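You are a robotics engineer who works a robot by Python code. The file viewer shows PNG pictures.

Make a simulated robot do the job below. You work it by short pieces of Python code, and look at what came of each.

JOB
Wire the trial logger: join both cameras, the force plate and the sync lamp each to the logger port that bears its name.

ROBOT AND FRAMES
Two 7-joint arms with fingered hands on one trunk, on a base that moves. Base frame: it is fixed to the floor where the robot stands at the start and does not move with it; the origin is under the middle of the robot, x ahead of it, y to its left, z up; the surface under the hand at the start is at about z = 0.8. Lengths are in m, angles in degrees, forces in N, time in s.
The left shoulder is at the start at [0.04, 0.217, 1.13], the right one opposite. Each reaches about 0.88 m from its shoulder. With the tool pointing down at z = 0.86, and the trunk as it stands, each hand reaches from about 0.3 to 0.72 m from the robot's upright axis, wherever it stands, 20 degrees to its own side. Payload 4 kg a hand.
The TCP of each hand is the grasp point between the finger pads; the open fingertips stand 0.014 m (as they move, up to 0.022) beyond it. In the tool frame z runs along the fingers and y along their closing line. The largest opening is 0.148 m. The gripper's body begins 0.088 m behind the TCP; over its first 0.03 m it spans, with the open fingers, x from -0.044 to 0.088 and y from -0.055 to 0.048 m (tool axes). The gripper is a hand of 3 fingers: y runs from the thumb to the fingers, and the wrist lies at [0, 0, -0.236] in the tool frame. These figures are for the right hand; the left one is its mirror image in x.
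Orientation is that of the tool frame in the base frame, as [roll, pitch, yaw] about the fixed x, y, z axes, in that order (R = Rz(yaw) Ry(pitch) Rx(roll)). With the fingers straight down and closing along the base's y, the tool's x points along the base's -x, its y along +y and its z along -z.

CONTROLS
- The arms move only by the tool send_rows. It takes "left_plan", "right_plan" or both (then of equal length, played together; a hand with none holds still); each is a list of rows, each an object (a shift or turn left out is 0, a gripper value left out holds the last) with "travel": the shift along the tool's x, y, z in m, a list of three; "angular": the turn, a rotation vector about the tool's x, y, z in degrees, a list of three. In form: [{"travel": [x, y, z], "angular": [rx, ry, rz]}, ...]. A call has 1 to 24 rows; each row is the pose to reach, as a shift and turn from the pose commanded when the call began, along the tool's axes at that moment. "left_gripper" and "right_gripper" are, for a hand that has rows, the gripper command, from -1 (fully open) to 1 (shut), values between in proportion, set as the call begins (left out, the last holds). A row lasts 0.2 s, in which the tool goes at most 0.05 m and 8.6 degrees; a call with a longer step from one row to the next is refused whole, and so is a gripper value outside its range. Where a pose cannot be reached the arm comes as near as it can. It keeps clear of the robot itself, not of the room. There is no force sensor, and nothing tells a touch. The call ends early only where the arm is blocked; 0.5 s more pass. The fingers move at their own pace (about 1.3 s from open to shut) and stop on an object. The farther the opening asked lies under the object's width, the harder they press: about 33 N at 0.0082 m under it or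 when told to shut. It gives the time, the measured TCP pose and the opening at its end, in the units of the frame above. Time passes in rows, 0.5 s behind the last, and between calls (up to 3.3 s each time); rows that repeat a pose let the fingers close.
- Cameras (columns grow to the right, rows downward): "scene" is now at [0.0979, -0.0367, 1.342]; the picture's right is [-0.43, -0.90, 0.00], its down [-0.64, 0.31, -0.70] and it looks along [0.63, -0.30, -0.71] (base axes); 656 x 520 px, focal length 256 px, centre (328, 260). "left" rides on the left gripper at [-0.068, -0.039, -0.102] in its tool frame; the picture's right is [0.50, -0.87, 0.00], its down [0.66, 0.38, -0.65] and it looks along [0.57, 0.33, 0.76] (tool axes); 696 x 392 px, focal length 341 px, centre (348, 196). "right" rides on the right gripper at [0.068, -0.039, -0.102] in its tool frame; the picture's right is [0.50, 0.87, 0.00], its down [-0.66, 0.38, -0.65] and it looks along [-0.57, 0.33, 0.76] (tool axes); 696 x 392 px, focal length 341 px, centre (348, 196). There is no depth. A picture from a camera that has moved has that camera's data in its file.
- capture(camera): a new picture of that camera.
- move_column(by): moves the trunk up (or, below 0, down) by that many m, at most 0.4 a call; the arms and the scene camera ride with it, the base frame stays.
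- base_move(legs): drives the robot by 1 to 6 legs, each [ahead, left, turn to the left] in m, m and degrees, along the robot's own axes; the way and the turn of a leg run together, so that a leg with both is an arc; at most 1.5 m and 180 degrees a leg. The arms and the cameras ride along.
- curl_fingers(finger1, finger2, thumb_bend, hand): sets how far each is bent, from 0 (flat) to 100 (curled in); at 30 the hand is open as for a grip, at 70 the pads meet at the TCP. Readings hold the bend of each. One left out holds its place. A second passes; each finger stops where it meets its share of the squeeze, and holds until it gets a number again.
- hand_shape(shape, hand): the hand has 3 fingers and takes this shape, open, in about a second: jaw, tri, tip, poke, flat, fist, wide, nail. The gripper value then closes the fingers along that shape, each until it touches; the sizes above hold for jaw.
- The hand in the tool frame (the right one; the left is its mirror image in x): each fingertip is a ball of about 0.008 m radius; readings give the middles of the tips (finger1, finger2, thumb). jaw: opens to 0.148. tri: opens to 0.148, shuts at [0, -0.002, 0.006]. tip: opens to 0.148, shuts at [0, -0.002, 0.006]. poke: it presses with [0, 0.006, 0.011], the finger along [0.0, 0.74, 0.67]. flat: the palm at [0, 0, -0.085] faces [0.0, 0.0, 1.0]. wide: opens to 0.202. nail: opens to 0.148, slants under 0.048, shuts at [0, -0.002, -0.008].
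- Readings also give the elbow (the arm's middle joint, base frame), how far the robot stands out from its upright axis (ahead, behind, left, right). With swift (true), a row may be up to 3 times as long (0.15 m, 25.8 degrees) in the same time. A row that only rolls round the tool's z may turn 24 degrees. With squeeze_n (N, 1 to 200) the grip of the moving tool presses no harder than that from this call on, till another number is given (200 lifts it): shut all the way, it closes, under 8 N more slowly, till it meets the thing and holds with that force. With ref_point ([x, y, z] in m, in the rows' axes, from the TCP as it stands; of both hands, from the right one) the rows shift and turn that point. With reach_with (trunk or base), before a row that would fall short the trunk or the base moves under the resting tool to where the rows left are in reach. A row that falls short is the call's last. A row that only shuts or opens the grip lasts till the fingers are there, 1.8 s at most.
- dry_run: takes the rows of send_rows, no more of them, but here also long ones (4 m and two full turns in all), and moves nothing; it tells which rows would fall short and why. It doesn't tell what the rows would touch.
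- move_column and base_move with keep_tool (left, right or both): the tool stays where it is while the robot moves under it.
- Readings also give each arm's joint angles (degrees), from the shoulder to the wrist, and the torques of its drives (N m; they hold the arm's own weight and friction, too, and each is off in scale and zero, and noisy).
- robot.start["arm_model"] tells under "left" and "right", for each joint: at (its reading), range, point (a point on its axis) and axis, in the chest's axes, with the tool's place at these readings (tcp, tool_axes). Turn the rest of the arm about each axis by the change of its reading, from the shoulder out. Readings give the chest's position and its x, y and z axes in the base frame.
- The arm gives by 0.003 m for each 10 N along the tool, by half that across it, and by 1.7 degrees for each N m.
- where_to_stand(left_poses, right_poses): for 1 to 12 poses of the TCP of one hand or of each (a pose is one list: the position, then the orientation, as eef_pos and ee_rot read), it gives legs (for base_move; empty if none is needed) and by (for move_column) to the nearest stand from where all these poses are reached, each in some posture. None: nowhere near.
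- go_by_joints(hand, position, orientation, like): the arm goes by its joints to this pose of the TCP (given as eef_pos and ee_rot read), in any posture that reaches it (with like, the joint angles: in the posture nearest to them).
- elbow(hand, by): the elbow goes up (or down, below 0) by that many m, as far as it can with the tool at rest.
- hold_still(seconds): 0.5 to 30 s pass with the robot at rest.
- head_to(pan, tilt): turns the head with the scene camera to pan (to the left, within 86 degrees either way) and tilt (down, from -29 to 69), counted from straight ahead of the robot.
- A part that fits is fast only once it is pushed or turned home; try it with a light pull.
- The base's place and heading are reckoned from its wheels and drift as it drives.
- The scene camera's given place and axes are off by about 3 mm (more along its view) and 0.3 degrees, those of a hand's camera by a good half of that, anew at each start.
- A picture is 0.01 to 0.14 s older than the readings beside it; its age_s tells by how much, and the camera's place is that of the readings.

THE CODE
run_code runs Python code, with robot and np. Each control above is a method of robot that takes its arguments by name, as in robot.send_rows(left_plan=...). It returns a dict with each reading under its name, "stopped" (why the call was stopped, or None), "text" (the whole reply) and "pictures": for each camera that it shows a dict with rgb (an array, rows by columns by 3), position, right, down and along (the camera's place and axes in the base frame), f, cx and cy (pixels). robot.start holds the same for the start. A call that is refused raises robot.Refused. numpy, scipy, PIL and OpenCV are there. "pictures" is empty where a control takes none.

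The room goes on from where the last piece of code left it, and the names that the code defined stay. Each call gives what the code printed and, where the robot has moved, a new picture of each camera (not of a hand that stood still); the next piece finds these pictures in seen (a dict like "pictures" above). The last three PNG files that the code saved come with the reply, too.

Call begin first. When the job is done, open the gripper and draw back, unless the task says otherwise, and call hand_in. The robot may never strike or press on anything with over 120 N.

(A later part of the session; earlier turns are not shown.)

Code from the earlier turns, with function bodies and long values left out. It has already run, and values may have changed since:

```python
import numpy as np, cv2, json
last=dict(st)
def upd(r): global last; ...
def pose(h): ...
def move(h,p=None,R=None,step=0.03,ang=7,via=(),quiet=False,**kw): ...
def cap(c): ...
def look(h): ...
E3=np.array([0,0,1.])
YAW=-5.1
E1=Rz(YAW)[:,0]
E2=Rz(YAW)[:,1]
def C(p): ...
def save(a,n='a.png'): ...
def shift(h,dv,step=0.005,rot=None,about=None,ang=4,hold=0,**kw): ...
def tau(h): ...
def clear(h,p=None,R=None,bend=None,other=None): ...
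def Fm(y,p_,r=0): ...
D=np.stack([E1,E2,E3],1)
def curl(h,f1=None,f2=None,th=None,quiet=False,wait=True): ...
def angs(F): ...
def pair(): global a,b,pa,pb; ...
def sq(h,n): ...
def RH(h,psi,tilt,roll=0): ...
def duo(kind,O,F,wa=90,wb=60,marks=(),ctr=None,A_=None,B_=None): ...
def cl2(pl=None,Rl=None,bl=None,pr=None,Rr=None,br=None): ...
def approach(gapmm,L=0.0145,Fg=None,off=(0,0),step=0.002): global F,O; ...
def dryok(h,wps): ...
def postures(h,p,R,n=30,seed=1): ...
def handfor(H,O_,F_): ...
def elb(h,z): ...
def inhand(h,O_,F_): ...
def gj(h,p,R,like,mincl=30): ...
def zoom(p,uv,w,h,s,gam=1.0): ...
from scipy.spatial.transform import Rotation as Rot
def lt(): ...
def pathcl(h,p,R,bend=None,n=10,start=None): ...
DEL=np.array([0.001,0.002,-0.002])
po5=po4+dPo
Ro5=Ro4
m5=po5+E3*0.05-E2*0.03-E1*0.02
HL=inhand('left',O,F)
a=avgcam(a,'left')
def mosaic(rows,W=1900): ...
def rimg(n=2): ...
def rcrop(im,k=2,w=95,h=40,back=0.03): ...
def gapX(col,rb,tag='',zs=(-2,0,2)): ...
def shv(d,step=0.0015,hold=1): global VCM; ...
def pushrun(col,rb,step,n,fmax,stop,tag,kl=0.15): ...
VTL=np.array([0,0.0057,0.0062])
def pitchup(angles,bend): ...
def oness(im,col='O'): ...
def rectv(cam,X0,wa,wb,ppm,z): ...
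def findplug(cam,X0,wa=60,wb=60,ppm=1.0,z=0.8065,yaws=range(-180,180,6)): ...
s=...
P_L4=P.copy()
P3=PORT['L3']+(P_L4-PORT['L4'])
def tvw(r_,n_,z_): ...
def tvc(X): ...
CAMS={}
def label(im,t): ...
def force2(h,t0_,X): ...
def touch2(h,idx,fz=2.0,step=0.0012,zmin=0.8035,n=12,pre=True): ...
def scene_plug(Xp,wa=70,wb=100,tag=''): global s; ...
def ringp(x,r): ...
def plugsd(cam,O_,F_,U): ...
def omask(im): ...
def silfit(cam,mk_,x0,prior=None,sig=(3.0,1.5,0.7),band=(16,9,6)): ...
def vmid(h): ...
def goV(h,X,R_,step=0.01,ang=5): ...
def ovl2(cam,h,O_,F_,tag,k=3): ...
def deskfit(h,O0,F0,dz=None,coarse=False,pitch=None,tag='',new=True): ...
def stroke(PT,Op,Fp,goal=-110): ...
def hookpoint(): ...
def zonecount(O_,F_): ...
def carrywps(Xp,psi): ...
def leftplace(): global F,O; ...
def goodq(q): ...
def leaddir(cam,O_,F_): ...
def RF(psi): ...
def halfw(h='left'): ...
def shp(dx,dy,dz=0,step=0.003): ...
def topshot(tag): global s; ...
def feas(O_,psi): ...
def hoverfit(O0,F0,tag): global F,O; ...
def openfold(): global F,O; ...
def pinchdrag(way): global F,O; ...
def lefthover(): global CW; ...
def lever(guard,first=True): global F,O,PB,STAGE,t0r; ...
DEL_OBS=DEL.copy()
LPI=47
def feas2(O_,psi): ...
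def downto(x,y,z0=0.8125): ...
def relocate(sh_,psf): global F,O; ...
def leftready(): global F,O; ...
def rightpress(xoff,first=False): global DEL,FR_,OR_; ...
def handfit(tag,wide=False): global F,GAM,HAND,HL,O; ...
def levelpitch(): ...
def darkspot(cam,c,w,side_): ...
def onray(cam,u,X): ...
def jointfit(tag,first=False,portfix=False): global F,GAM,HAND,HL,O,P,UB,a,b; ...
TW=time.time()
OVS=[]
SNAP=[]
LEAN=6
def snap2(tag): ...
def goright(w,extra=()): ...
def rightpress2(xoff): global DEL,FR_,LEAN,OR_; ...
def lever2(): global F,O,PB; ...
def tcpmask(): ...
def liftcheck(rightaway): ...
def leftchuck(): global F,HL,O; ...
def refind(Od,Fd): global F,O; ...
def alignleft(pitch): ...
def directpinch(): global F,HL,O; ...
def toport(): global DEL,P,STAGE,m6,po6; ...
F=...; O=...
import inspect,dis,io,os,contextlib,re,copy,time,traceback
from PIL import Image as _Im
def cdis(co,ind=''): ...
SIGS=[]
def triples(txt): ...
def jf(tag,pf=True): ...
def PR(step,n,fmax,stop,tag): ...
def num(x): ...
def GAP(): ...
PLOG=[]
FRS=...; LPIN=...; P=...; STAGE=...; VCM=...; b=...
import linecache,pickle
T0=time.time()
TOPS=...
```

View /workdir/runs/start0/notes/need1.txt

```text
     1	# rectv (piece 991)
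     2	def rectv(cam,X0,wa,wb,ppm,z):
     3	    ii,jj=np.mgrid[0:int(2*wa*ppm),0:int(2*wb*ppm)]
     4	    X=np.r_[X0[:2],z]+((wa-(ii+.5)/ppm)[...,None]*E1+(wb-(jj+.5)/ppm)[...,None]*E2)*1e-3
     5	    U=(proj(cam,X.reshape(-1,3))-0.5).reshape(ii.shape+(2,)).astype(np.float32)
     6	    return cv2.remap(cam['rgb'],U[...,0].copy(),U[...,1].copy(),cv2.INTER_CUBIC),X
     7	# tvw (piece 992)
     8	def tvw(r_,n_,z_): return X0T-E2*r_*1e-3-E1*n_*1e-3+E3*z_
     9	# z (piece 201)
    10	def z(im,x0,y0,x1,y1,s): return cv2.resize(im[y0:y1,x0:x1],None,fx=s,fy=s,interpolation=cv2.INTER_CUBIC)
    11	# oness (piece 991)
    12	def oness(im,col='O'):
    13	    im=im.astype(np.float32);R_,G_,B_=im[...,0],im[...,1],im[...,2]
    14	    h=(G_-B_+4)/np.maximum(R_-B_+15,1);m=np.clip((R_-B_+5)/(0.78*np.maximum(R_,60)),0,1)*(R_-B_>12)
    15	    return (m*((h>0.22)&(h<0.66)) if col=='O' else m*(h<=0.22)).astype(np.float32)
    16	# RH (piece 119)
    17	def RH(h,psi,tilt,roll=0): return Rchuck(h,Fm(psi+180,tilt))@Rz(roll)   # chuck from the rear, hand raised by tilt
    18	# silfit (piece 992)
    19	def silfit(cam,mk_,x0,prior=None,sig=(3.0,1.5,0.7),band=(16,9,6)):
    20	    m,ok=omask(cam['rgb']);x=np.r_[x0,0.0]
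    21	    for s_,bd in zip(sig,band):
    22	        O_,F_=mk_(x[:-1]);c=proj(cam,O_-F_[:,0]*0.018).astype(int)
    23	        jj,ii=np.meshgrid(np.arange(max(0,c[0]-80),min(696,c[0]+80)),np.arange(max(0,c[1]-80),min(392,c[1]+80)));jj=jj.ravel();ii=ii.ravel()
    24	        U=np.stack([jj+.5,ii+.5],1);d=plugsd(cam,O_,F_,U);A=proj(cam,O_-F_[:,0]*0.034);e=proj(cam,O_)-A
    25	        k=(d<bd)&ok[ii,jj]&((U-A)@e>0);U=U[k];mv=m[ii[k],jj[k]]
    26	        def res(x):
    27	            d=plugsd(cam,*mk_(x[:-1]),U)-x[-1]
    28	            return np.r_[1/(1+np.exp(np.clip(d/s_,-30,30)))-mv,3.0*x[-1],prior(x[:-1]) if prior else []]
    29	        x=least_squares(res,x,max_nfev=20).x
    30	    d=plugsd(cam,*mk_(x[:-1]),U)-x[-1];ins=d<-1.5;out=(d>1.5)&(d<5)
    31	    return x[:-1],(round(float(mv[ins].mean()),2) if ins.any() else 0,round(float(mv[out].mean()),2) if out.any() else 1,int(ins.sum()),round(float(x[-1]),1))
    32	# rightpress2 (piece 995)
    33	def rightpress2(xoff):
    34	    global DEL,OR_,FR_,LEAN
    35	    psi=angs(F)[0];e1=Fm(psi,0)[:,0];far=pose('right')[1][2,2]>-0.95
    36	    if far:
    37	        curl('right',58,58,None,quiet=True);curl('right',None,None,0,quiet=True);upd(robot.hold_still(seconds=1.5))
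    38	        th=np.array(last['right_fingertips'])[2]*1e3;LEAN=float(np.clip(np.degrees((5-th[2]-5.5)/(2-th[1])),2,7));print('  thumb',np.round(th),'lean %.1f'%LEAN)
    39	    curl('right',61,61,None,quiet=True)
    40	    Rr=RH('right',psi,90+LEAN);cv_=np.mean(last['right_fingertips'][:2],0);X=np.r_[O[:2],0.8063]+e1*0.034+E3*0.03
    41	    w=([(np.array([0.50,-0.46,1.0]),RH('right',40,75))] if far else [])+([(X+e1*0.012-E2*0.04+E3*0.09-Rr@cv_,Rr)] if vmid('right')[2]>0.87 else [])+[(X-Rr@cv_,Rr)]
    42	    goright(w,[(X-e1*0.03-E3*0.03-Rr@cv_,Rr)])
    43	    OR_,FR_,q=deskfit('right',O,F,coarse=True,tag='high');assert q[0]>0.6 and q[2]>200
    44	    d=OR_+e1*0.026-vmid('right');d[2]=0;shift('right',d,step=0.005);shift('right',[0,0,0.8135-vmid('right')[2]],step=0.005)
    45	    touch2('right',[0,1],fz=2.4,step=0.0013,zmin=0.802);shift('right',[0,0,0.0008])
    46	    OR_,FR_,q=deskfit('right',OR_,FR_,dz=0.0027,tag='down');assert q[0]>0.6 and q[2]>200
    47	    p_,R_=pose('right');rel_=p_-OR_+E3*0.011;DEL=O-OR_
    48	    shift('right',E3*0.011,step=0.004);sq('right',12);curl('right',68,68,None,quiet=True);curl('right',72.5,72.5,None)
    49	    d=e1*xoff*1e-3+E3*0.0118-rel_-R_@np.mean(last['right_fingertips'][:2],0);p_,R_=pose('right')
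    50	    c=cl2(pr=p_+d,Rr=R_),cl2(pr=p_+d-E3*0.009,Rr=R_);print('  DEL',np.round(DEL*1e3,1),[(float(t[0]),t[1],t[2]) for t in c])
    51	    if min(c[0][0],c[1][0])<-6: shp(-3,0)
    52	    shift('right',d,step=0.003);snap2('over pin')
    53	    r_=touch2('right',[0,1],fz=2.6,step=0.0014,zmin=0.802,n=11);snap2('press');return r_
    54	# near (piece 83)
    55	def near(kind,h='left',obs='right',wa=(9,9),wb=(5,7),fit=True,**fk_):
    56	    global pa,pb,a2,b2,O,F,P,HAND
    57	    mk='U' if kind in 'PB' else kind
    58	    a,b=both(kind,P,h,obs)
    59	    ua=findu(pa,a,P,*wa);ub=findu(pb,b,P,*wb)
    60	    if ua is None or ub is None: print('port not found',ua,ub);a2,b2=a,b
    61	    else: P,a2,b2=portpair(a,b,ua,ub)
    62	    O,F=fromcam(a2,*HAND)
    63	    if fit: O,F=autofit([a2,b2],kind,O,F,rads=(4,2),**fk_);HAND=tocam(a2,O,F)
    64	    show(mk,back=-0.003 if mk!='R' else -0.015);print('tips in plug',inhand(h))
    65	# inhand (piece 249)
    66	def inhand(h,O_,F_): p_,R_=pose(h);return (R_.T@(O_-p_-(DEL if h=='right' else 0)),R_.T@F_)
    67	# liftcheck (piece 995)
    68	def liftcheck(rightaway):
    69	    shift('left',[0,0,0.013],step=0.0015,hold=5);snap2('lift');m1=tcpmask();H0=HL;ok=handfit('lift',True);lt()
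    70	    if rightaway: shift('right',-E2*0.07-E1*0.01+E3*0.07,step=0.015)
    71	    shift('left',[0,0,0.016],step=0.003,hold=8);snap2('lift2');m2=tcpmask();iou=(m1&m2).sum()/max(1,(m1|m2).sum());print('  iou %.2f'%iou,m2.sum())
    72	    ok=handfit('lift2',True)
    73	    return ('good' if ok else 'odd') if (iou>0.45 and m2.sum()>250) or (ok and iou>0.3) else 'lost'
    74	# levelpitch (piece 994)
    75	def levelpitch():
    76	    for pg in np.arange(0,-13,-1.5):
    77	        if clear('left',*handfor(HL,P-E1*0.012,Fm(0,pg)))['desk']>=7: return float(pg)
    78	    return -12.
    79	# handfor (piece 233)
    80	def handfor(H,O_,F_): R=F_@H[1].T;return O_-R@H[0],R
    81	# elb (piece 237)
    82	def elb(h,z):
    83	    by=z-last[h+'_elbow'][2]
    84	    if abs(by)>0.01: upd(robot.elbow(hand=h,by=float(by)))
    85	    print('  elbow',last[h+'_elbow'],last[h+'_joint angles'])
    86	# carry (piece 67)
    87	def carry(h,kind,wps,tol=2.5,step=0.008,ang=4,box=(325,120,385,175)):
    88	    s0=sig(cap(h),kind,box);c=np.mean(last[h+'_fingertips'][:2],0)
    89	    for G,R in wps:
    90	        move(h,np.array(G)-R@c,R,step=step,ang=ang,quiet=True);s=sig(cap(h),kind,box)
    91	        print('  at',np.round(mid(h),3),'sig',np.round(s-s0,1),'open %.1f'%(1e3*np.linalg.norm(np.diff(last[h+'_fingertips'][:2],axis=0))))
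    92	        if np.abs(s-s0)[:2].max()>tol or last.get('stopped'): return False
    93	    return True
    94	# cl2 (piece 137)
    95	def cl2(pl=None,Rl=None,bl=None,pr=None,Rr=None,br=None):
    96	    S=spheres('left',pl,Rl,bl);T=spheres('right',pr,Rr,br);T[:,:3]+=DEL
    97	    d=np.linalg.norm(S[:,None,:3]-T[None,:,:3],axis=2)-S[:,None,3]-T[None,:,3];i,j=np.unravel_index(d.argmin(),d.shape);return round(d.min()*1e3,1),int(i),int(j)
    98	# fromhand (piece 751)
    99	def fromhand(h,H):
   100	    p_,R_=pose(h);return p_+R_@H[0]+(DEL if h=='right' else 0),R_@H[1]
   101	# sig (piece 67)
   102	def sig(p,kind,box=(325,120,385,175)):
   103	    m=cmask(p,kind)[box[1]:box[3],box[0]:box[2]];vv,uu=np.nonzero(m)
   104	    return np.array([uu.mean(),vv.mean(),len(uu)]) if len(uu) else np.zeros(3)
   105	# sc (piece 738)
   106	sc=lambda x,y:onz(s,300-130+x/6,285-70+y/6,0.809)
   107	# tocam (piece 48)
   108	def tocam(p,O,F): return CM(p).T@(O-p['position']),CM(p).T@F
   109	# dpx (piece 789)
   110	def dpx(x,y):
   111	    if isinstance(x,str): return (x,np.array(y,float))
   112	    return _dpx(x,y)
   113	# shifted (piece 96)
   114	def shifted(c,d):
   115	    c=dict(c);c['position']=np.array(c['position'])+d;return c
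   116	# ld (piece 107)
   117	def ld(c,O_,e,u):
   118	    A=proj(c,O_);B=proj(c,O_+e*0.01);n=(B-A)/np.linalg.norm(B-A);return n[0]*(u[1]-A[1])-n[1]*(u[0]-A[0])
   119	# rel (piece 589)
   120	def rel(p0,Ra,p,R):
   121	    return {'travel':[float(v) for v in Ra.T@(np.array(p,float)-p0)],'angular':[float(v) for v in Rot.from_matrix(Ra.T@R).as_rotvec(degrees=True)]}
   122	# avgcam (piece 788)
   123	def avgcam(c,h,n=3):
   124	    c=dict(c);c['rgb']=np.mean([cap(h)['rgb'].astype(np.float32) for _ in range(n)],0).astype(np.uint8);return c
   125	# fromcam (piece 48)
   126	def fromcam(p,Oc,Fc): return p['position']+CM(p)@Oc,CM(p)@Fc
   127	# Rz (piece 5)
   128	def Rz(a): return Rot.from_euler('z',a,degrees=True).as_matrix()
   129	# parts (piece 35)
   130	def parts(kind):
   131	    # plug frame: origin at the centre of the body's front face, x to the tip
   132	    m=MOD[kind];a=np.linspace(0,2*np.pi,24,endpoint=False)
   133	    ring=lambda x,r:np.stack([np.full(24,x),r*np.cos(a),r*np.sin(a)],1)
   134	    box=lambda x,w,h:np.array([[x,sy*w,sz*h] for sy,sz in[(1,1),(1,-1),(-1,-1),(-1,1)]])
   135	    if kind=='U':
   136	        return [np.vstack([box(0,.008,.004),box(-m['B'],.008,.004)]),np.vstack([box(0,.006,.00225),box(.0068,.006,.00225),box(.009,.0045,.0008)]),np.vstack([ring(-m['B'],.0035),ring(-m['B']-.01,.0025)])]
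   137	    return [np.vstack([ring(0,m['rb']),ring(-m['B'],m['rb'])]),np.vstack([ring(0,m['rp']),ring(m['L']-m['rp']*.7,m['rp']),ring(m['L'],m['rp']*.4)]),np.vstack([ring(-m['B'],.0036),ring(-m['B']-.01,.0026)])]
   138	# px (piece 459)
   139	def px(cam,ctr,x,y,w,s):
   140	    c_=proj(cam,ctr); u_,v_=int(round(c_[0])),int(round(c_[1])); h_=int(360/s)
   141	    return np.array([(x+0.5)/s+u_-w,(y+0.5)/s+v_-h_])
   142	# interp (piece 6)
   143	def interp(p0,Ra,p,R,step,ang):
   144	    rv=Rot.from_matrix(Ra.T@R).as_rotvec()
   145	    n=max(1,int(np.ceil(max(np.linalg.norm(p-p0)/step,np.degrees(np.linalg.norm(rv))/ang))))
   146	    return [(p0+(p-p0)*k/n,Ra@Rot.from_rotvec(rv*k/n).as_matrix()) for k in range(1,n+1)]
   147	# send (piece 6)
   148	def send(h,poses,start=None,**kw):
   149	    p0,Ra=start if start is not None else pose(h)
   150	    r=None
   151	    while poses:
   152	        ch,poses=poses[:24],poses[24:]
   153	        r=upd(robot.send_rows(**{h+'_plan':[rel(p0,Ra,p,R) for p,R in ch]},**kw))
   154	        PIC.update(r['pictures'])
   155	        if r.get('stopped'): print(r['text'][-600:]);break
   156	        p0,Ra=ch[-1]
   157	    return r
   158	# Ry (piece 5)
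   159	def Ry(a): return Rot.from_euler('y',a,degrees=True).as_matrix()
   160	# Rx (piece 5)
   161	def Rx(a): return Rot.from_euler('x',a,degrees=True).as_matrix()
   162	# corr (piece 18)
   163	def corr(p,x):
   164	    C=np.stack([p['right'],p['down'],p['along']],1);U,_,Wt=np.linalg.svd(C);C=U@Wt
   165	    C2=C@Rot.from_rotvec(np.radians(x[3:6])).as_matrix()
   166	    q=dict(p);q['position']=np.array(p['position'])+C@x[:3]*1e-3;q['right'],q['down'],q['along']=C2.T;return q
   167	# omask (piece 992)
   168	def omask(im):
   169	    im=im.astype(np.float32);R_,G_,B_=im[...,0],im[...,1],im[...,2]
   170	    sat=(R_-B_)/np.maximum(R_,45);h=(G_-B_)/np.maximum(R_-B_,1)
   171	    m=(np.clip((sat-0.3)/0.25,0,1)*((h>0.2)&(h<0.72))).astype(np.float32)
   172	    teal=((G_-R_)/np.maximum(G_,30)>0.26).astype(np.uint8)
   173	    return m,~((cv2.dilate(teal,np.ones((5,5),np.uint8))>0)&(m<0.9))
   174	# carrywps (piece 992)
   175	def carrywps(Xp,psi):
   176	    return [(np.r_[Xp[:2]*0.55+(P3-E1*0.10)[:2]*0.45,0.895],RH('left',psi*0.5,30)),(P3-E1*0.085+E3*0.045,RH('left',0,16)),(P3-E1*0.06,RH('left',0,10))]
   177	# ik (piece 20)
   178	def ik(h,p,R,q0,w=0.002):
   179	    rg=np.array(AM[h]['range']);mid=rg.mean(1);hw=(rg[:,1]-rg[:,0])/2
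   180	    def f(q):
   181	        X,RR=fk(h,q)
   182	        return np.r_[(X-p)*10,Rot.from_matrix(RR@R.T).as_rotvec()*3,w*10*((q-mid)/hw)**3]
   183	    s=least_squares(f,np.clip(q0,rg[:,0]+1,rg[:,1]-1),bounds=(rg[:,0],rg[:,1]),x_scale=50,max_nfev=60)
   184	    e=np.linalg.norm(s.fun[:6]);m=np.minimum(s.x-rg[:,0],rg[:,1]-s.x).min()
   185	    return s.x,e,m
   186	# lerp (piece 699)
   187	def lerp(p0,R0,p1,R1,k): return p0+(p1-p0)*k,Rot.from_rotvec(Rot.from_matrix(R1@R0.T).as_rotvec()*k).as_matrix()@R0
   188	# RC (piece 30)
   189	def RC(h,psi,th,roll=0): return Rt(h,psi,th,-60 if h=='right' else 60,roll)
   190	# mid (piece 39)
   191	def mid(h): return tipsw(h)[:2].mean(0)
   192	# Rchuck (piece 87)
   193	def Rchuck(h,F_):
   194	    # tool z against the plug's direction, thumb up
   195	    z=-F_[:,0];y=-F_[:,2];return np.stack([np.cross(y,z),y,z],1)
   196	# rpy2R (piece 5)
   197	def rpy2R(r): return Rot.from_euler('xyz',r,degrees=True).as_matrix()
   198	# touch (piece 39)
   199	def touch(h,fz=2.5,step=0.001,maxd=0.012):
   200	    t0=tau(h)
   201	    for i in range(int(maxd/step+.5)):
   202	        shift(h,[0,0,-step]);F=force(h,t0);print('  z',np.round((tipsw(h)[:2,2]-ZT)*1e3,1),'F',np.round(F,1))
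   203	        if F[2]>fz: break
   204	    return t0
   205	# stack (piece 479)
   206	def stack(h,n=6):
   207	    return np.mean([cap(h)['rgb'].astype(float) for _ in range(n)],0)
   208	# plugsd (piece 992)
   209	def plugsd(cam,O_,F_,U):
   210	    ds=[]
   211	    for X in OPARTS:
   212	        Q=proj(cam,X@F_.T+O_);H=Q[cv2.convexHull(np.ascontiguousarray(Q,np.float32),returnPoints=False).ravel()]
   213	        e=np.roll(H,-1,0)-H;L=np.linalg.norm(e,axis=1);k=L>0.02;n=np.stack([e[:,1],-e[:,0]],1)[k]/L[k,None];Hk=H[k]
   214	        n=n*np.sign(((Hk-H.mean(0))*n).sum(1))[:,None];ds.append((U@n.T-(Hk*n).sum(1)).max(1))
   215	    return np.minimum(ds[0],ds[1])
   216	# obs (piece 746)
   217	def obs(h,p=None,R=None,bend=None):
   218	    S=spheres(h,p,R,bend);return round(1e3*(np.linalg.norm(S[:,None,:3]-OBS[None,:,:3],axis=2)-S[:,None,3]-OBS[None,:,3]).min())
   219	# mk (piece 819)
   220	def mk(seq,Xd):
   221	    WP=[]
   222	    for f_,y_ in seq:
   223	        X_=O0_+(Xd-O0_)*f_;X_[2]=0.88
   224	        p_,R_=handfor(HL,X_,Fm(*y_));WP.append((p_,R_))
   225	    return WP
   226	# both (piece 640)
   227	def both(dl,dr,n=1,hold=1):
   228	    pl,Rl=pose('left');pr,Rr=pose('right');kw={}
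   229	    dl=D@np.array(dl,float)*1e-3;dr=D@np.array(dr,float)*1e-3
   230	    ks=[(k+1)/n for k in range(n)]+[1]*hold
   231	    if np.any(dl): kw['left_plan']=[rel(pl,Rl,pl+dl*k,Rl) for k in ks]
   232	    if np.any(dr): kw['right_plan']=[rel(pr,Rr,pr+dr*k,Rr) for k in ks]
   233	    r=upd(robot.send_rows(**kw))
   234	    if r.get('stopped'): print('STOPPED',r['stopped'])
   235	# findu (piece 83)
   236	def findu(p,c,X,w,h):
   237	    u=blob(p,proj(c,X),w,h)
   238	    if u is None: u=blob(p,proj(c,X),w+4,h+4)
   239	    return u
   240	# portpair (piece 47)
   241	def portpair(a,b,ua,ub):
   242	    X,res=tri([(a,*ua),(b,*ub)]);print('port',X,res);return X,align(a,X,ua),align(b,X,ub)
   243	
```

View /workdir/runs/start0/notes/need2.txt

```text
     1	# autofit (piece 82)
     2	def autofit(cams,kind,O,F,pts=(),lines=(),wts=None,rads=(7,3,2),roll=None):
     3	    mk='U' if kind in 'PB' else kind;roll=(mk=='U') if roll is None else roll;O0=O.copy();a0=angs(F);x=np.r_[0,0,0,a0];wts=wts or [1]*len(cams)
     4	    for rad in rads:
     5	        OL=[outline(c,kind,mk,O,F,rad) if kind!='B' else np.zeros((0,2)) for c in cams]
     6	        def f(x):
     7	            O_=O0+x[:3]*1e-3;F_=Fm(*x[3:6]);r=[w*sdist(c,mk,O_,F_,o) for c,o,w in zip(cams,OL,wts) if len(o)]
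     8	            for cam,u,v,X in pts: r.append(2*(proj(cam,O_+F_@np.array(X))-[u,v]))
     9	            for cam,u,v,yz in lines:
    10	                A=proj(cam,O_+F_@np.r_[0,yz]);B=proj(cam,O_+F_@np.r_[0.01,yz]);n=(B-A)/np.linalg.norm(B-A);r.append([3*(n[0]*(v-A[1])-n[1]*(u-A[0]))])
    11	            r.append((x[3:]-a0)*[0.05,0.05,0.05 if roll else 3]);r.append(x[:3]*0.03)
    12	            return np.concatenate(r)
    13	        s=least_squares(f,x,loss='soft_l1',f_scale=0.6);x=s.x;O=O0+x[:3]*1e-3;F=Fm(*x[3:6])
    14	    print('n',[len(o) for o in OL],'med',[round(float(np.median(np.abs(sdist(c,mk,O,F,o)))),2) for c,o in zip(cams,OL) if len(o)],'shift',np.round(x[:3]@D,1),'yaw,pitch,roll',np.round(x[3:],1))
    15	    return O,F
    16	# show (piece 82)
    17	def show(kind,wa=64,wb=45,back=0.008):
    18	    global kw,kb,ctr
    19	    kw=dict(w=wa,h=int(wa*.78),s=int(384/wa));kb=dict(w=wb,h=int(kw['h']*kw['s']/int(384/wb)),s=int(384/wb));ctr=O-F[:,0]*back
    20	    A,B=over(a2,kind,O,F,marks=[P],ctr=ctr,**kw),over(b2,kind,O,F,marks=[P],ctr=ctr,**kb);n=min(len(A),len(B));save(np.hstack([A[:n],B[:n]]))
    21	    print('tip rel port',np.round((O+F[:,0]*MOD[kind]['L']-P)@D*1e3,1),'ypr',np.round(angs(F),1),'pinch in plug',np.round((mid(pa['hand'])-O)@F*1e3,1))
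    22	# tcpmask (piece 995)
    23	def tcpmask():
    24	    m=omask(cap('left')['rgb'])[0]>0.5;return m[105:195,305:400]
    25	# postures (piece 226)
    26	def postures(h,p,R,n=30,seed=1):
    27	    rng=np.random.default_rng(seed);rg=np.array(AM[h]['range']);out=[]
    28	    for k in range(n):
    29	        q,e,m=ik(h,np.array(p),R,rg[:,0]+rng.random(7)*(rg[:,1]-rg[:,0]))
    30	        if e<0.01 and all(np.abs(q-o[0]).max()>25 for o in out): out.append((q,m,fk(h,q,True)[2][3]))
    31	    return out
    32	# spheres (piece 300)
    33	def spheres(h,p=None,R=None,bend=None):
    34	    if bend is None:
    35	        bend=list(last[h+'_bend']);T_=np.array(last[h+'_fingertips'])
    36	        for i in range(3):
    37	            r_=np.hypot(T_[i,0],T_[i,1])
    38	            if r_>0.083: bend[i]=float(np.interp(-r_,[-0.112,-0.0823],[0,30]))
    39	    return _spheres(h,p,R,bend)
    40	# boxes (piece 45)
    41	def boxes():
    42	    B=[]
    43	    for n,l,rr,dep,top in[('WC',.036,.036,.11,.029),('MC',.036,.036,.11,.029),('L1',.037,.229,.11,.059),('FP',.061,.061,.11,.042),('SL',.031,.031,.11,.029)]:
    44	        B.append((n,PORT[n],np.array([0,-rr,-.05]),np.array([dep,l,top])))
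    45	    B.append(('WChead',PORT['WC'],np.array([.015,-.04,.0]),np.array([.08,.04,.21])))
    46	    B.append(('MChead',PORT['MC'],np.array([.015,-.04,.0]),np.array([.08,.04,.125])))
    47	    B.append(('bulb',PORT['SL'],np.array([.02,-.02,.0]),np.array([.08,.02,.068])))
    48	    return B
    49	# darkspot (piece 994)
    50	def darkspot(cam,c,w,side_):
    51	    g=cam['rgb'].astype(np.float32).mean(2)
    52	    S=cv2.GaussianBlur(g,(0,0),sigmaX=0.8,sigmaY=3.0)-cv2.GaussianBlur(g,(0,0),sigmaX=3.5,sigmaY=3.0) if side_ else cv2.GaussianBlur(g,(0,0),2.3)-cv2.GaussianBlur(g,(0,0),7)
    53	    u,v=int(c[0]),int(c[1]);i0,j0=max(10,v-w),max(10,u-w);sub=S[i0:v+w+1,j0:u+w+1];i,j=np.unravel_index(sub.argmin(),sub.shape);i+=i0;j+=j0
    54	    hw,hh=(3,8) if side_ else (7,7);T=g[i-hh:i+hh+1,j-hw:j+hw+1];bg=np.percentile(T,75);W=np.clip(bg-T-0.4*(bg-T.min()),0,None);yy,xx=np.mgrid[-hh:hh+1,-hw:hw+1]
    55	    return np.array([j+.5+(W*xx).sum()/W.sum(),i+.5+(W*yy).sum()/W.sum()]),float(-S[i,j])
    56	# onray (piece 994)
    57	def onray(cam,u,X):
    58	    o,d=ray(cam,*u);d=d/np.linalg.norm(d);return o+d*((X-o)@d)
    59	# cmask (piece 53)
    60	def cmask(p,kind):
    61	    hsv=cv2.cvtColor(np.asarray(p['rgb']).astype(np.uint8),cv2.COLOR_RGB2HSV).astype(int);H,S_,Vv=hsv[...,0],hsv[...,1],hsv[...,2]
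    62	    if kind=='R':return((H<7)|(H>172))&(S_>110)&(Vv>25)
    63	    if kind=='O':return(H>=6)&(H<20)&(S_>130)&(Vv>30)
    64	    if kind=='P':return(H>125)&(H<155)&(S_>70)&(Vv>20)
    65	    if kind=='B':return(Vv<55)&(S_<90)
    66	# onz (piece 2)
    67	def onz(p,u,v,z=0.8):
    68	    o,d=ray(p,u,v); return o+d*(z-o[2])/d[2]
    69	# CM (piece 48)
    70	def CM(p): return np.stack([p['right'],p['down'],p['along']],1)
    71	# _dpx (piece 133)
    72	def dpx(x,y):
    73	    return ('a',px(DU['A'],DU['ctr'],x,y,DU['wa'],DU['sa'])) if x<DU['off'] else ('b',px(DU['B'],DU['ctr'],x-DU['off'],y,DU['wb'],DU['sb']))
    74	# jac (piece 39)
    75	def jac(h,X):
    76	    q=last[h+'_joint angles'];m=AM[h];R=np.eye(3);t=np.zeros(3);Cc=np.array(last['chest axes']).T;c=np.array(last['chest position']);J=[]
    77	    for i in range(7):
    78	        a=np.array(m['axis'][i]);a/=np.linalg.norm(a);p=np.array(m['point'][i])
    79	        J.append(np.cross(Cc@R@a,X-(Cc@(R@p+t)+c)))
    80	        Ri=Rot.from_rotvec(a*np.radians(q[i]-m['at'][i])).as_matrix();t=R@(p-Ri@p)+t;R=R@Ri
    81	    return np.array(J)
    82	# zs (piece 901)
    83	zs=lambda x,y:(340-130+x/7,285-60+y/7)
    84	# cmx (piece 991)
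    85	def cmx(s_,col):
    86	    s_=s_.astype(np.float32);R_,G_,B_=s_[...,0],s_[...,1],s_[...,2]
    87	    d=R_-B_;h=(G_-B_)/np.maximum(d,1);m=np.clip((d/np.maximum(R_,40)-0.1)/0.4,0,1)
    88	    return m*(h<0.24) if col=='R' else m*((h>=0.24)&(h<0.68))
    89	# sampb (piece 991)
    90	def sampb(im,X):
    91	    U=(proj(b,X)-0.5).astype(np.float32)
    92	    return cv2.remap(im,U[:,0][None].copy(),U[:,1][None].copy(),cv2.INTER_LINEAR)[0]
    93	# frame (piece 387)
    94	def frame(ua=(335,165),w=55):
    95	    l=cap('left');r=dict(b);r['rgb']=cap('right')['rgb']
    96	    A=zoom(l,ua,w,55,4);B=np.clip(zoom(r,proj(r,P-E1*0.020),w,42,4)*1.45,0,255).astype(np.uint8)
    97	    return np.vstack([A,B])
    98	# teal (piece 82)
    99	def teal(p):
   100	    hsv=cv2.cvtColor(np.asarray(p['rgb']).astype(np.uint8),cv2.COLOR_RGB2HSV).astype(int)
   101	    return (hsv[...,0]>70)&(hsv[...,0]<95)&(hsv[...,1]>60)
   102	# fk (piece 5)
   103	def fk(h,q,pts=False):
   104	    m=AM[h];R=np.eye(3);t=np.zeros(3);P=[]
   105	    for i in range(7):
   106	        a=np.array(m['axis'][i]);a/=np.linalg.norm(a);p=np.array(m['point'][i])
   107	        P.append(R@p+t)
   108	        Ri=Rot.from_rotvec(a*np.radians(q[i]-m['at'][i])).as_matrix()
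   109	        t=R@(p-Ri@p)+t;R=R@Ri
   110	    C=np.array(last['chest axes']).T;c=np.array(last['chest position'])
   111	    X=C@(R@np.array(m['tcp'])+t)+c;RR=C@R@np.array(m['tool_axes']).T
   112	    if pts: return X,RR,np.array([C@p+c for p in P])
   113	    return X,RR
   114	# Rt (piece 6)
   115	def Rt(h,psi,th,phi,roll=0): return Rz(psi+YAW)@Rx(roll)@Ry(-th)@Rz(phi)@R0[h]
   116	# f_ (piece 2)
   117	def proj(p,X):
   118	    X=np.array(X)-np.array(p['position'])
   119	    z=X@np.array(p['along'])
   120	    return np.stack([p['cx']+p['f']*(X@np.array(p['right']))/z,p['cy']+p['f']*(X@np.array(p['down']))/z],-1)
   121	# blob (piece 14)
   122	def blob(p,uv,w=16,h=9):
   123	    g=gray(p);u,v=int(round(uv[0])),int(round(uv[1]))
   124	    if u-w<0 or v-h<0 or u+w>=g.shape[1] or v+h>=g.shape[0]: return None
   125	    a=g[v-h:v+h+1,u-w:u+w+1];bg=np.percentile(a,70)
   126	    m=a<bg*0.55;lab,n=ndi.label(m)
   127	    if n==0:return None
   128	    cs=ndi.center_of_mass(m,lab,range(1,n+1));k=int(np.argmin([np.hypot(c[0]-h,c[1]-w) for c in cs]))
   129	    mm=ndi.binary_dilation(lab==k+1,iterations=2)
   130	    if (lab==k+1)[[0,-1]].any() or (lab==k+1)[:,[0,-1]].any(): return None
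   131	    wt=np.clip((bg*0.9-a)/(bg*0.5),0,1)*mm
   132	    c=ndi.center_of_mass(wt);return np.array([u-w+c[1]+.5,v-h+c[0]+.5])
   133	# tri (piece 2)
   134	def tri(obs):
   135	    A=np.zeros((3,3));b=np.zeros(3)
   136	    for p,u,v in obs:
   137	        o,d=ray(p,u,v);M=np.eye(3)-np.outer(d,d);A+=M;b+=M@o
   138	    X=np.linalg.solve(A,b)
   139	    return X,[np.round(proj(p,X)-[u,v],1) for p,u,v in obs]
   140	# align (piece 47)
   141	def align(p,X,uv):
   142	    # shift camera sideways so that X is seen at uv
   143	    q=dict(p);o,dd=ray(p,*uv);v=np.array(X)-o;q['position']=o+(v-dd*(v@dd));return q
   144	# outline (piece 82)
   145	def outline(p,kind,mk,O,F,rad=5):
   146	    s=soft(p,kind);c=proj(p,O-F[:,0]*0.015);u0,v0=max(0,int(c[0])-70),max(0,int(c[1])-70)
   147	    sub=cv2.resize(s[v0:v0+140,u0:u0+140],None,fx=4,fy=4,interpolation=cv2.INTER_LINEAR)
   148	    cs,_=cv2.findContours((sub>0.5).astype(np.uint8),cv2.RETR_LIST,cv2.CHAIN_APPROX_NONE)
   149	    pts=(np.vstack([c_[:,0] for c_ in cs])[::5]+.5)/4+[u0,v0]
   150	    dt=ndi.distance_transform_edt(~teal(p));ii=np.clip(pts.astype(int),0,[695,391]);pts=pts[dt[ii[:,1],ii[:,0]]>4]
   151	    return pts[np.abs(sdist(p,mk,O,F,pts))<rad]
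   152	# sdist (piece 82)
   153	def sdist(p,mk,O,F,pts):
   154	    out=[]
   155	    for P_ in (parts(mk)[0],parts(mk)[2]):
   156	        h_=cv2.convexHull(proj(p,P_@F.T+O).astype(np.float32),returnPoints=False)[:,0];H=proj(p,P_@F.T+O)[h_]
   157	        A=H;B=np.roll(H,-1,0);E=B-A;t=np.clip(((pts[:,None]-A)*E).sum(-1)/((E*E).sum(-1)+1e-9),0,1)
   158	        dd=np.linalg.norm(pts[:,None]-A-t[...,None]*E,axis=-1).min(1)
   159	        cr=E[:,0]*(pts[:,None,1]-A[:,1])-E[:,1]*(pts[:,None,0]-A[:,0]);ins=(cr>=0).all(1)|(cr<=0).all(1)
   160	        out.append(np.where(ins,-dd,dd))
   161	    return np.minimum(*out)
   162	# jsim (piece 227)
   163	def jsim(h,p,R,like):
   164	    q0=np.array(last[h+'_joint angles']);q1,e,m=ik(h,np.array(p),R,np.array(like,float));c={};ez=9
   165	    for t in np.linspace(0,1,21):
   166	        p_,R_,J_=fk(h,q0+(q1-q0)*t,True);ez=min(ez,J_[3][2])
   167	        for k,v in clear(h,p_,R_).items(): c[k]=min(c.get(k,999),v)
   168	    print('target q',np.round(q1),round(e,3),'min clear',c,'elbow z',round(ez,3));return q1,c
   169	# rpy (piece 211)
   170	def rpy(R): return list(Rot.from_matrix(R).as_euler('xyz',degrees=True))
   171	# _spheres (piece 45)
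   172	def spheres(h,p=None,R=None,bend=None):
   173	    if p is None:p,R=pose(h)
   174	    bend=last[h+'_bend'] if bend is None else bend
   175	    sx=1 if h=='right' else -1;S=[]
   176	    for b,e in zip(bend,[np.array([sx*.866,.5,0]),np.array([-sx*.866,.5,0]),np.array([0,-1.,0])]):
   177	        v=[np.interp(b,TB[:,0],TB[:,i]) for i in range(1,7)];ch=[(0.033,-0.09),(v[0],v[1]),(v[2],v[3]),(v[4],v[5])]
   178	        for a,c in zip(ch[:-1],ch[1:]):
   179	            for t in(0.25,.5,.75,1): S.append(np.r_[e*(a[0]+(c[0]-a[0])*t)+np.array([0,0,a[1]+(c[1]-a[1])*t]),0.0105])
   180	    S+=[[0,0,-0.115,0.046],[0,0,-0.16,0.036],[0,0,-0.2,0.042],[0,0,-0.24,0.055],np.r_[FT[h]*0.088+[0,0,-0.112],0.024],np.r_[FT[h]*0.095+[0,0,-0.14],0.012],np.r_[FT[h]*0.06+[0,0,-0.12],0.012]]
   181	    S=np.array(S);S[:,:3]=S[:,:3]@R.T+p;return S
   182	# top (piece 413)
   183	def top(w=0.2,h=0.17,ppm=1.5,X=(0.58,0.0)): return topview(cap('scene'),np.array([X[0],X[1],0.8]),w,h,ppm,z=0.804,tick=50)
   184	# ray (piece 2)
   185	def ray(p,u,v):
   186	    d=np.array(p['along'])+np.array(p['right'])*(u-p['cx'])/p['f']+np.array(p['down'])*(v-p['cy'])/p['f']
   187	    return np.array(p['position']),d/np.linalg.norm(d)
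   188	# gray (piece 14)
   189	def gray(p): return np.asarray(p['rgb']).astype(float).mean(2)
   190	# soft (piece 82)
   191	def soft(p,kind):
   192	    im=np.asarray(p['rgb']).astype(float);r_,g_,b_=im[...,0],im[...,1],im[...,2]
   193	    if kind in 'RO': s=np.clip(r_-np.maximum(b_,g_) if kind=='R' else r_-b_,0,None)*ndi.binary_dilation(cmask(p,kind),iterations=3)
   194	    elif kind=='P': s=np.clip((b_+r_)/2-g_,0,None)*ndi.binary_dilation(cmask(p,kind),iterations=3)
   195	    return s/np.maximum(ndi.maximum_filter(s,7),12)
   196	# topview (piece 72)
   197	def topview(p,X,wa=0.2,wb=0.12,ppm=3.6,z=0.805,marks=(),tick=20):
   198	    return grid(p,np.r_[X[:2],z],-E2,-E1,wa,wb,ppm,tick,marks,gam=0.8)
   199	# grid (piece 23)
   200	def grid(p,X,a,b,wa,wb,ppm=12,tick=5,marks=(),gam=1.0,gain=1.0):
   201	    # rectified view on plane through X; picture right = a, picture down = b ; labels in mm from X
   202	    im,s,t=rect(p,X,np.array(a),np.array(b),wa,wb,1e-3/ppm)
   203	    if gam!=1 or gain!=1: im=np.clip(255*gain*(im/255.)**gam,0,255).astype(np.uint8)
   204	    I=Image.fromarray(im).convert('RGBA');O=Image.new('RGBA',I.size,(0,0,0,0));d=ImageDraw.Draw(O)
   205	    for m in range(-200,201,tick):
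   206	        x=(m*1e-3+wa)*1e3*ppm;y=(m*1e-3+wb)*1e3*ppm;col=(255,255,0,150) if m==0 else (0,255,255,45)
   207	        if 0<=x<I.size[0]: d.line([x,0,x,I.size[1]],fill=col);d.text((x+2,0),str(m),fill=(255,255,0,255))
   208	        if 0<=y<I.size[1]: d.line([0,y,I.size[0],y],fill=col);d.text((0,y),str(m),fill=(255,255,0,255))
   209	    for M in marks:
   210	        o=np.array(p['position']);n=np.cross(a,b);M=np.array(M);Y=o+(M-o)*((np.array(X)-o)@n)/((M-o)@n)
   211	        x=((Y-X)@a+wa)*1e3*ppm;y=((Y-X)@b+wb)*1e3*ppm;d.ellipse([x-4,y-4,x+4,y+4],outline=(0,255,0,255))
   212	    return np.asarray(Image.alpha_composite(I,O).convert('RGB'))
   213	# view (piece 49)
   214	def view(kind,h='left',obs='right',back=0.014):
   215	    global pa,pb,a2,b2,O,F
   216	    pa=dict(cap(h));pa['hand']=h;pb=dict(cap(obs));pb['hand']=obs;a2,b2=C(pa),C(pb);O,F=fromcam(a2,*HAND)
   217	    kw=dict(w=60,h=50,s=6);ctr=P-E1*back
   218	    save(np.hstack([over(a2,kind,O,F,marks=[P],ctr=ctr,**kw),over(b2,kind,O,F,marks=[P],ctr=ctr,**kw)]))
   219	# rect (piece 18)
   220	def rect(p,X,a,b,wa,wb,res=0.00025):
   221	    s=np.arange(-wa,wa+1e-9,res);t=np.arange(-wb,wb+1e-9,res)
   222	    G=np.array(X)+s[None,:,None]*a+t[:,None,None]*b
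   223	    uv=proj(p,G)-0.5
   224	    return cv2.remap(np.asarray(p['rgb']).astype(np.uint8),uv[...,0].astype(np.float32),uv[...,1].astype(np.float32),cv2.INTER_CUBIC),s,t
   225	
```

View /workdir/runs/start0/notes/index.txt

```text
     1	991(9122):pushrun,tailz,gapX,findplug
     2	992(11858):findplug
     3	993(7404):pinchdrag,openfold,lever
     4	994(11279):lever,leftchuck,toport,jointfit
     5	995(9095):lever,leftchuck,directpinch,toport,jointfit,refind
     6	996(6013):pushrun,gapX,jointfit
```

View /workdir/runs/start0/notes/globals.txt

```text
     1	st = [(array([0.6094, 0.0611, 0.9016]), array([[-0.0457, -0.9839, -0.173 ], [-0.6097, -0.1097, 0.785 ], [-0.7913, 0.1413, -0.5948]]), (68, 68, 68)), (array([0.6094, 0.0611, 0.
     2	Rr = array([[ 0.9969, 0.0474, -0.0629], [ 0.0785, -0.6688, 0.7393], [-0.007 , -0.742 , -0.6704]])
     3	AM = {'left': {'at': [125.95, 18.63, -94.4, 87.74, -98.27, 121.87, -61.64], 'range': [[-66.0, 170.0], [-23.0, 147.0], [-147.0, 147.0], [2.0, 144.0], [-164.0, 164.0], [-164.0, 
     4	P = array([ 0.6861, -0.2416, 0.8409])
     5	YAW = -5.1
     6	R0 = {'right': array([[ 0.866, -0.5 , 0. ], [-0.5 , -0.866, -0. ], [ 0. , 0. , -1. ]]), 'left': array([[-0.866, -0.5 , 0. ], [-0.5 , 0.866, 0. ], [-0. , 0. , -1. ]])}
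     7	pl = array([0.5391, 0.0868, 0.8913])
     8	off = array([0.0116, 0.1295, 0. ])
     9	uv = (1180, 228)
    10	PORT = {'WC': array([0.7237, 0.1377, 0.8416]), 'MC': array([0.7145, 0.0279, 0.8412]), 'L1': array([ 0.7004, -0.1151, 0.8412]), 'L2': array([ 0.6945, -0.1788, 0.8412]), 'L3': array([ 0.689 , -0.2429, 0.8409]), 'L4': array([ 0.6832, -0.3069, 0.8407]), 'FP': array([ 0.6726, -0.451 , 0.8404]), 'SL': array([ 0.661 , -0.5751, 0.8398]), 'WC2': array([0.7213, 0.1364, 0.8406])}
    11	res = [(np.float64(106.36207118636551), array([ 0.6083, -0.2774, 0.8701]), array([[-0.1919, 0.3756, 0.9067], [ 0.4768, 0.8432, -0.2484], [-0.8578, 0.3846, -0.3409]]), array([47
    12	ps = -72
    13	th = 60
    14	tips = array([[ 0.0181, 0.0118, 0.0061], [-0.0203, 0.0109, 0.0062]])
    15	E1 = array([ 0.996 , -0.0889, -0. ])
    16	E2 = array([0.0889, 0.996 , 0. ])
    17	E3 = array([0., 0., 1.])
    18	HE = {'left': array([-1.9105, 1.495 , -0.7338, -0.0791, -0.0295, 0.0869]), 'right': array([ 0.0471, 1.8202, -2.3086, 0.0666, -0.1265, -0.0365]), 'scene': array([0., 0., 0., 0.
    19	ZT = 0.8
    20	t0 = array([16.32, 0.7 , 5.73, 1.94, -1.04, -0.28, 0.05])
    21	back = 0
    22	FT = {'right': array([ 0.866, -0.5 , 0. ]), 'left': array([-0.866, -0.5 , 0. ])}
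    23	pg = array([ 0.5903, -0.5742, 0.842 ])
    24	p1 = array([ 0.5327, -0.1775, 0.9208])
    25	p2 = array([ 0.5177, -0.1728, 0.922 ])
    26	dv = array([0.0015, 0.0007, 0.0008])
    27	MOD = {'R': {'L': 0.029, 'rp': 0.00315, 'rb': 0.0075, 'B': 0.028}, 'O': {'L': 0.0145, 'rp': 0.00175, 'rb': 0.0055, 'B': 0.028}, 'U': {'L': 0.009, 'B': 0.028}}
    28	ctr = array([ 0.0059, -0.0034, 0.006 ])
    29	rb = [array([-1.1, -1.6]), array([1.4, 0.5])]
    30	O = array([ 0.6694, -0.2391, 0.8416])
    31	SIG = array([0.35, 0.5 , 0.15, 0.2 , 0.05, 0.06, 0.04])
    32	F = array([[ 0.993 , 0.1154, 0.0266], [-0.1154, 0.9933, -0.0031], [-0.0268, 0. , 0.9996]])
    33	seq = [(-88, -1, -62), (-72, -2, -58), (-55, -3, -48), (-38, -3, -35), (-20, -2, -18), (0, 0, 0)]
    34	TB = array([[ 0. , 0.075 , -0.055 , 0.095 , -0.03 , 0.112 , -0.0144], [ 30. , 0.0658, -0.0473, 0.0773, -0.0157, 0.0823, 0.006 ], [ 45. , 0.063 , -0.045 , 0.064 , -0.012 , 0.05
    35	D = array([[ 0.996 , 0.0889, 0. ], [-0.0889, 0.996 , 0. ], [-0. , 0. , 1. ]])
    36	kw = {'w': 64, 'h': 49, 's': 6}
    37	ua = array([427.1837, 115.3283])
    38	ub = array([316.4162, 217.0618])
    39	HAND = (array([ 0.0057, -0.0292, 0.1457]), array([[ 0.2553, -0.5123, 0.8199], [-0.7457, -0.6442, -0.1703], [ 0.6154, -0.568 , -0.5465]]))
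    40	F_ = array([0.0517, 0.8846, 3.4881])
    41	wps = [(array([ 0.5464, -0.1571, 0.8774]), array([[-0.9792, 0.191 , 0.0681], [-0.0647, 0.0243, -0.9976], [-0.1922, -0.9813, -0.0114]])), (array([ 0.5561, -0.146 , 0.8749]), arr
    42	kb = {'w': 45, 'h': 36, 's': 8}
    43	X0 = array([ 0.5437, -0.1904, 0.8801])
    44	p0 = array([ 0.6016, -0.2562, 0.8794])
    45	O2 = array([ 0.5563, -0.188 , 0.8914])
    46	L1 = (394.875, 137.375)
    47	sx = 1
    48	Wt = array([[-0.4721, 0.743 , -0.4744], [ 0.8402, 0.5422, 0.0132], [ 0.267 , -0.3923, -0.8802]])
    49	Fh = array([[-0.0017, 0.9848, 0.1736], [-1. , -0.0017, -0.0003], [ 0. , -0.1736, 0.9848]])
    50	pr = array([ 0.5323, -0.2002, 0.9275])
    51	ok = True
    52	s_ = 'proj(p, X)'
    53	DEL = array([-0.0011, 0.0139, -0.0002])
    54	cl = 60
    55	Rl = array([[-0.9228, 0.3516, -0.1578], [ 0.1467, -0.058 , -0.9875], [-0.3564, -0.9343, 0.002 ]])
    56	dd = (0, -14, 20)
    57	kk = 0
    58	c_ = {'desk': 108, 'L1': 134, 'other': 115}
    59	tilt = 26
    60	psi = 0
    61	z0 = np.float64(0.8081436465682749)
    62	p_ = array([ 0.6438, -0.2382, 0.8444])
    63	R_ = array([[-0.1271, -0.3231, 0.9378], [-0.9918, 0.053 , -0.1161], [-0.0122, -0.9449, -0.3272]])
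    64	Fg = array([[ 0.5892, -0.808 , 0. ], [ 0.808 , 0.5892, 0. ], [ 0. , 0. , 1. ]])
    65	rv = array([-0.1775, -0.131 , 1.6684])
    66	out = [(array([ 0.5813, -0.2709, 0.8839]), array([[-0.1856, -0.9416, -0.281 ], [-0.6611, -0.0919, 0.7446], [-0.727 , 0.324 , -0.6054]]), (68, 68, 68), array([ 80.0388, 6.9353, 
    67	q0 = array([ 38.5, 24.8, 17.6, 101.4, 134. , -135.9, -166. ])
    68	q1 = array([ 37.7682, 43.7589, -47.8144, 99.6543, 125.716 , -38.0769, 131.5903])
    69	J_ = array([[0.0721, 0.1043, 1.1102], [0.0785, 0.1741, 1.1101], [0.13 , 0.2681, 1.0875], [0.2765, 0.4729, 1.0337], [0.355 , 0.4216, 1.0319], [0.4726, 0.274 , 1.041 ], [0.4906,
    70	bd = (45, 67, 64.6)
    71	v_ = array([-16., 0., 12.])
    72	f1 = array([-19.9978, 14.2939, -42.5517])
    73	f2 = array([-11.9314, 34.5496, 1.8119])
    74	Ri = array([[-0.0889, -0.173 , 0.9809], [-0.996 , 0.0154, -0.0875], [ 0. , -0.9848, -0.1736]])
    75	yy = -81
    76	HL = (array([-0.003 , -0.0048, 0.0262]), array([[-0.0114, -0.9999, -0.0125], [-0.3017, 0.0154, -0.9533], [ 0.9533, -0.0071, -0.3018]]))
    77	rr = -45
    78	T_ = array([[-25.0462, 23.2303, 0.4505], [-24.7038, -18.7719, 0.1946], [ 7.284 , 2.0875, 35.8905]])
    79	Od = array([ 0.5989, -0.1333, 0.8051])
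    80	Fd = array([[ 0.9562, -0.0066, 0.2926], [ 0.0076, 1. , -0.0022], [-0.2926, 0.0043, 0.9562]])
    81	WP = [(array([ 0.5174, -0.1751, 0.9277]), array([[ 0.9566, 0.1177, 0.2665], [ 0.2754, -0.0671, -0.959 ], [-0.095 , 0.9908, -0.0966]])), (array([ 0.5228, -0.1734, 0.9306]), arr
    82	via = (array([ 0.5653, -0.2128, 0.9494]), array([[-0.37 , 0.2821, 0.8852], [ 0.2788, 0.9426, -0.1838], [-0.8862, 0.1788, -0.4274]]))
    83	tip = array([ 0.5263, -0.0186, 0.809 ])
    84	rear = array([0.6469, 0.0662, 0.8167])
    85	yaw = np.float64(-113.04535154086648)
    86	pp = array([ 0.6467, -0.3352, 0.8198])
    87	pre = array([ 0.5447, -0.212 , 0.8987])
    88	A_ = [(array([ 0.5476, -0.158 , 0.8678]), array([[-0.9901, 0.0856, -0.111 ], [ 0.1134, 0.0226, -0.9933], [-0.0826, -0.9961, -0.0321]])), (array([ 0.5475, -0.1583, 0.8696]), ar
    89	B_ = [(array([ 0.5495, -0.1793, 0.886 ]), array([[ 0.9737, -0.0757, -0.2148], [ 0.1832, -0.2998, 0.9363], [-0.1353, -0.951 , -0.278 ]])), (array([ 0.5495, -0.1795, 0.8868]), a
    90	y0 = np.float64(-79.47601302770776)
    91	up = 0.04
    92	dz = 0.008
    93	Oc = array([0.7058, 0.0279, 0.8395])
    94	Fc = array([[ 0.9758, 0.1781, -0.1267], [-0.18 , 0.9837, -0.0033], [ 0.1241, 0.026 , 0.9919]])
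    95	front = array([0.6505, 0.0394, 0.8167])
    96	like = [88.2, 29.0, -91.9, 67.2, -62.9, 84.9, -4.7]
    97	pts = [(array([400.1, 92.5]), (29.5, 0, 0)), (array([364.1, 135.5]), (-0.5, 0, 0)), (array([323.9, 183.1]), (-27.5, 0, 0))]
    98	w_ = (array([ 0.6164, -0.1045, 0.8597]), array([[-0.1595, 0.181 , 0.9705], [ 0.1861, 0.9709, -0.1505], [-0.9695, 0.1566, -0.1886]]))
    99	Ra = array([[ 0.007 , -0.6414, 0.7672], [-1. , -0.0058, 0.0042], [ 0.0017, -0.7672, -0.6414]])
   100	n_ = 'proj'
   101	seed = [60, 47, -85, 100, 100, -18, 130]
   102	ez = np.float64(0.807)
   103	of = (-32, 68)
   104	Xp = array([0.4873, 0.0404, 0.8053])
   105	X_ = (0.535, -0.3, 0.815)
   106	y_ = np.float64(-123.32704282494014)
   107	best = (np.float64(-2.9), 20, 63)
   108	rng = Generator(PCG64) at 0x7F6078B20C80
   109	path = [(-60, array([ 0.5748, -0.1714, 0.885 ])), (-45, array([ 0.5957, -0.1633, 0.875 ])), (-30, array([ 0.6169, -0.1501, 0.865 ])), (-15, array([ 0.6456, -0.1129, 0.8501])), (
   110	t_ = "[203] CAMT={'left':(np.array([-0.068,-0.039,-0.102]),np.array([[0.5,-0.866,0],[0.657,0.38,-0.651],[0.564,0.326,0.759]]).T), | 'right':(np.array([0.068,-0.039,-0.102]),np
   111	dx = 8
   112	phi = 42
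   113	Xd = array([0.49, 0.06, 0.85])
   114	roll = -30
   115	lo = array([0.8938, 0.8831, 0.8724, 0.8617, 0.8587, 0.8557, 0.8527, 0.8497, 0.8506, 0.8513, 0.8521, 0.8529, 0.9178, 0.9092, 0.9007, 0.8921, 0.8868, 0.8814, 0.8761, 0.8707, 0.8
   116	cs = array([[ 0.5265, -0.1752, 0.8589], [ 0.5289, -0.1771, 0.8656], [ 0.5411, -0.1729, 0.8544], [ 0.5435, -0.1748, 0.8611], [ 0.5247, -0.1485, 0.867 ], [ 0.5271, -0.1504, 0.87
   117	z_ = 0.815
   118	qr = array([ 80.4239, 15.2132, -81.3996, 68.3146, -81.1574, 83.0568, -91.7769])
   119	OBS = array([[ 0.7001, -0.1185, 0.8412, 0.008 ], [ 0.6911, -0.1177, 0.8412, 0.008 ], [ 0.6821, -0.1169, 0.8412, 0.008 ], [ 0.6732, -0.1161, 0.8412, 0.008 ], [ 0.6642, -0.1153, 
   120	t0r = array([18.74, 2.21, 7.38, 1.79, -0.09, -0.8 , -0.04])
   121	dp = 22
   122	F2 = array([[ 0.2853, 0.4175, 0.8627], [-0.9384, -0.0613, 0.34 ], [ 0.1949, -0.9066, 0.3743]])
   123	xx = array([ 0.9859, -0.1663, -0.0182])
   124	O0_ = array([0.6782, 0.1342, 0.872 ])
   125	dy = 5
   126	lines = [(1680, 246, (0, -7.7, -3.7), (1, 0, 0)), (1910, 309, (0, -7.7, -3.7), (1, 0, 0)), (1760, 552, (0, 7.7, 3.7), (1, 0, 0)), (1910, 590, (0, 7.7, 3.7), (1, 0, 0)), (343, 712
   127	ml = np.float64(14.731142802768062)
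   128	O0 = array([ 0.5327, -0.2071, 0.9226])
   129	mm = (0.0057, -0.006, 0.007)
   130	F0 = array([[ 0.4833, 0.8755, 0. ], [-0.8755, 0.4833, 0. ], [ 0. , 0. , 1. ]])
   131	e2 = np.float64(7.717355732114147e-05)
   132	m2 = np.float64(28.1349867134289)
   133	R1 = array([[ 0.9811, 0.1932, 0.0036], [ 0.0171, -0.0681, -0.9975], [-0.1925, 0.9788, -0.0702]])
   134	dP = array([-0.0267, -0.3152, 0.0006])
   135	OL = array([[ 0.6281, -0.5739, 0.835 ], [ 0.5876, -0.5346, 0.812 ], [ 0.5464, -0.4934, 0.804 ], [ 0.5003, -0.4516, 0.803 ], [ 0.4668, -0.4161, 0.803 ], [ 0.4481, -0.3863, 0.80
   136	po5 = array([ 0.5685, -0.3998, 0.8826])
   137	Ro5 = array([[-0.1422, -0.9557, -0.2579], [-0.6598, -0.1027, 0.7444], [-0.7378, 0.276 , -0.616 ]])
   138	m5 = array([ 0.5459, -0.4279, 0.9326])
   139	g_ = -0.19999999999999885
   140	VCM = array([-13.5917, 0.2075, -2.5516])
   141	sc_ = 0.6149587035179138
   142	h_ = 'right'
   143	P_L4 = array([ 0.6803, -0.3067, 0.8416])
   144	P3 = array([ 0.6861, -0.2427, 0.8418])
   145	X0T = array([ 0.55, -0.36, 0. ])
   146	OPARTS = [array([[ 0. , 0.0049, 0. ], [ 0. , 0.0047, 0.0015], [ 0. , 0.004 , 0.0029], [ 0. , 0.0029, 0.004 ], [ 0. , 0.0015, 0.0047], [ 0. , 0. , 0.0049], [ 0. , -0.0015, 0.0047],
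   147	STAGE = 'pushed'
   148	fe = (np.float64(11.064190084037506), np.float64(38.24722379826205), array([ 61.5042, 55.9861, -76.0303, 109.4817, -99.3654, 48.2262, -41.906 ]), array([ 70.3293, 15.2472, -81
   149	DEL_OBS = array([-0.0011, 0.0139, -0.0002])
   150	LPI = 47
   151	LPIN = 0.013
   152	good = [((-120, 70), -46, 13, 3), ((-120, 70), -50, 15, 18), ((-120, 70), -55, 18, 30), ((-114, 84), -42, 8, 6), ((-114, 84), -46, 10, 19), ((-114, 84), -50, 12, 28), ((-114, 84
   153	PB = 1.139059807666226
   154	LEAN = 6.327446954923004
   155	OR_ = array([ 0.4925, -0.2454, 0.8073])
   156	FR_ = array([[ 0.803, 0.596, 0. ], [-0.596, 0.803, 0. ], [ 0. , 0. , 1. ]])
   157	GAM = 17.564963805989912
   158	po6 = array([ 0.5742, -0.3358, 0.8828])
   159	m6 = array([ 0.5517, -0.3639, 0.9328])
   160	UB = array([59.2299, 43.9446])
   161	idx = 0
   162	v0 = -37.99170327165761
   163	G_ = ['st = [(array([0.6094, 0.0611, 0.9016]), array([[-0.0457, -0.9839, -0.173 ], [-0.6097, -0.1097, 0.785 ], [-0.7913, 0.1413, -0.5948]]), (68, 68, 68)), (array([0.6094, 0.0
```

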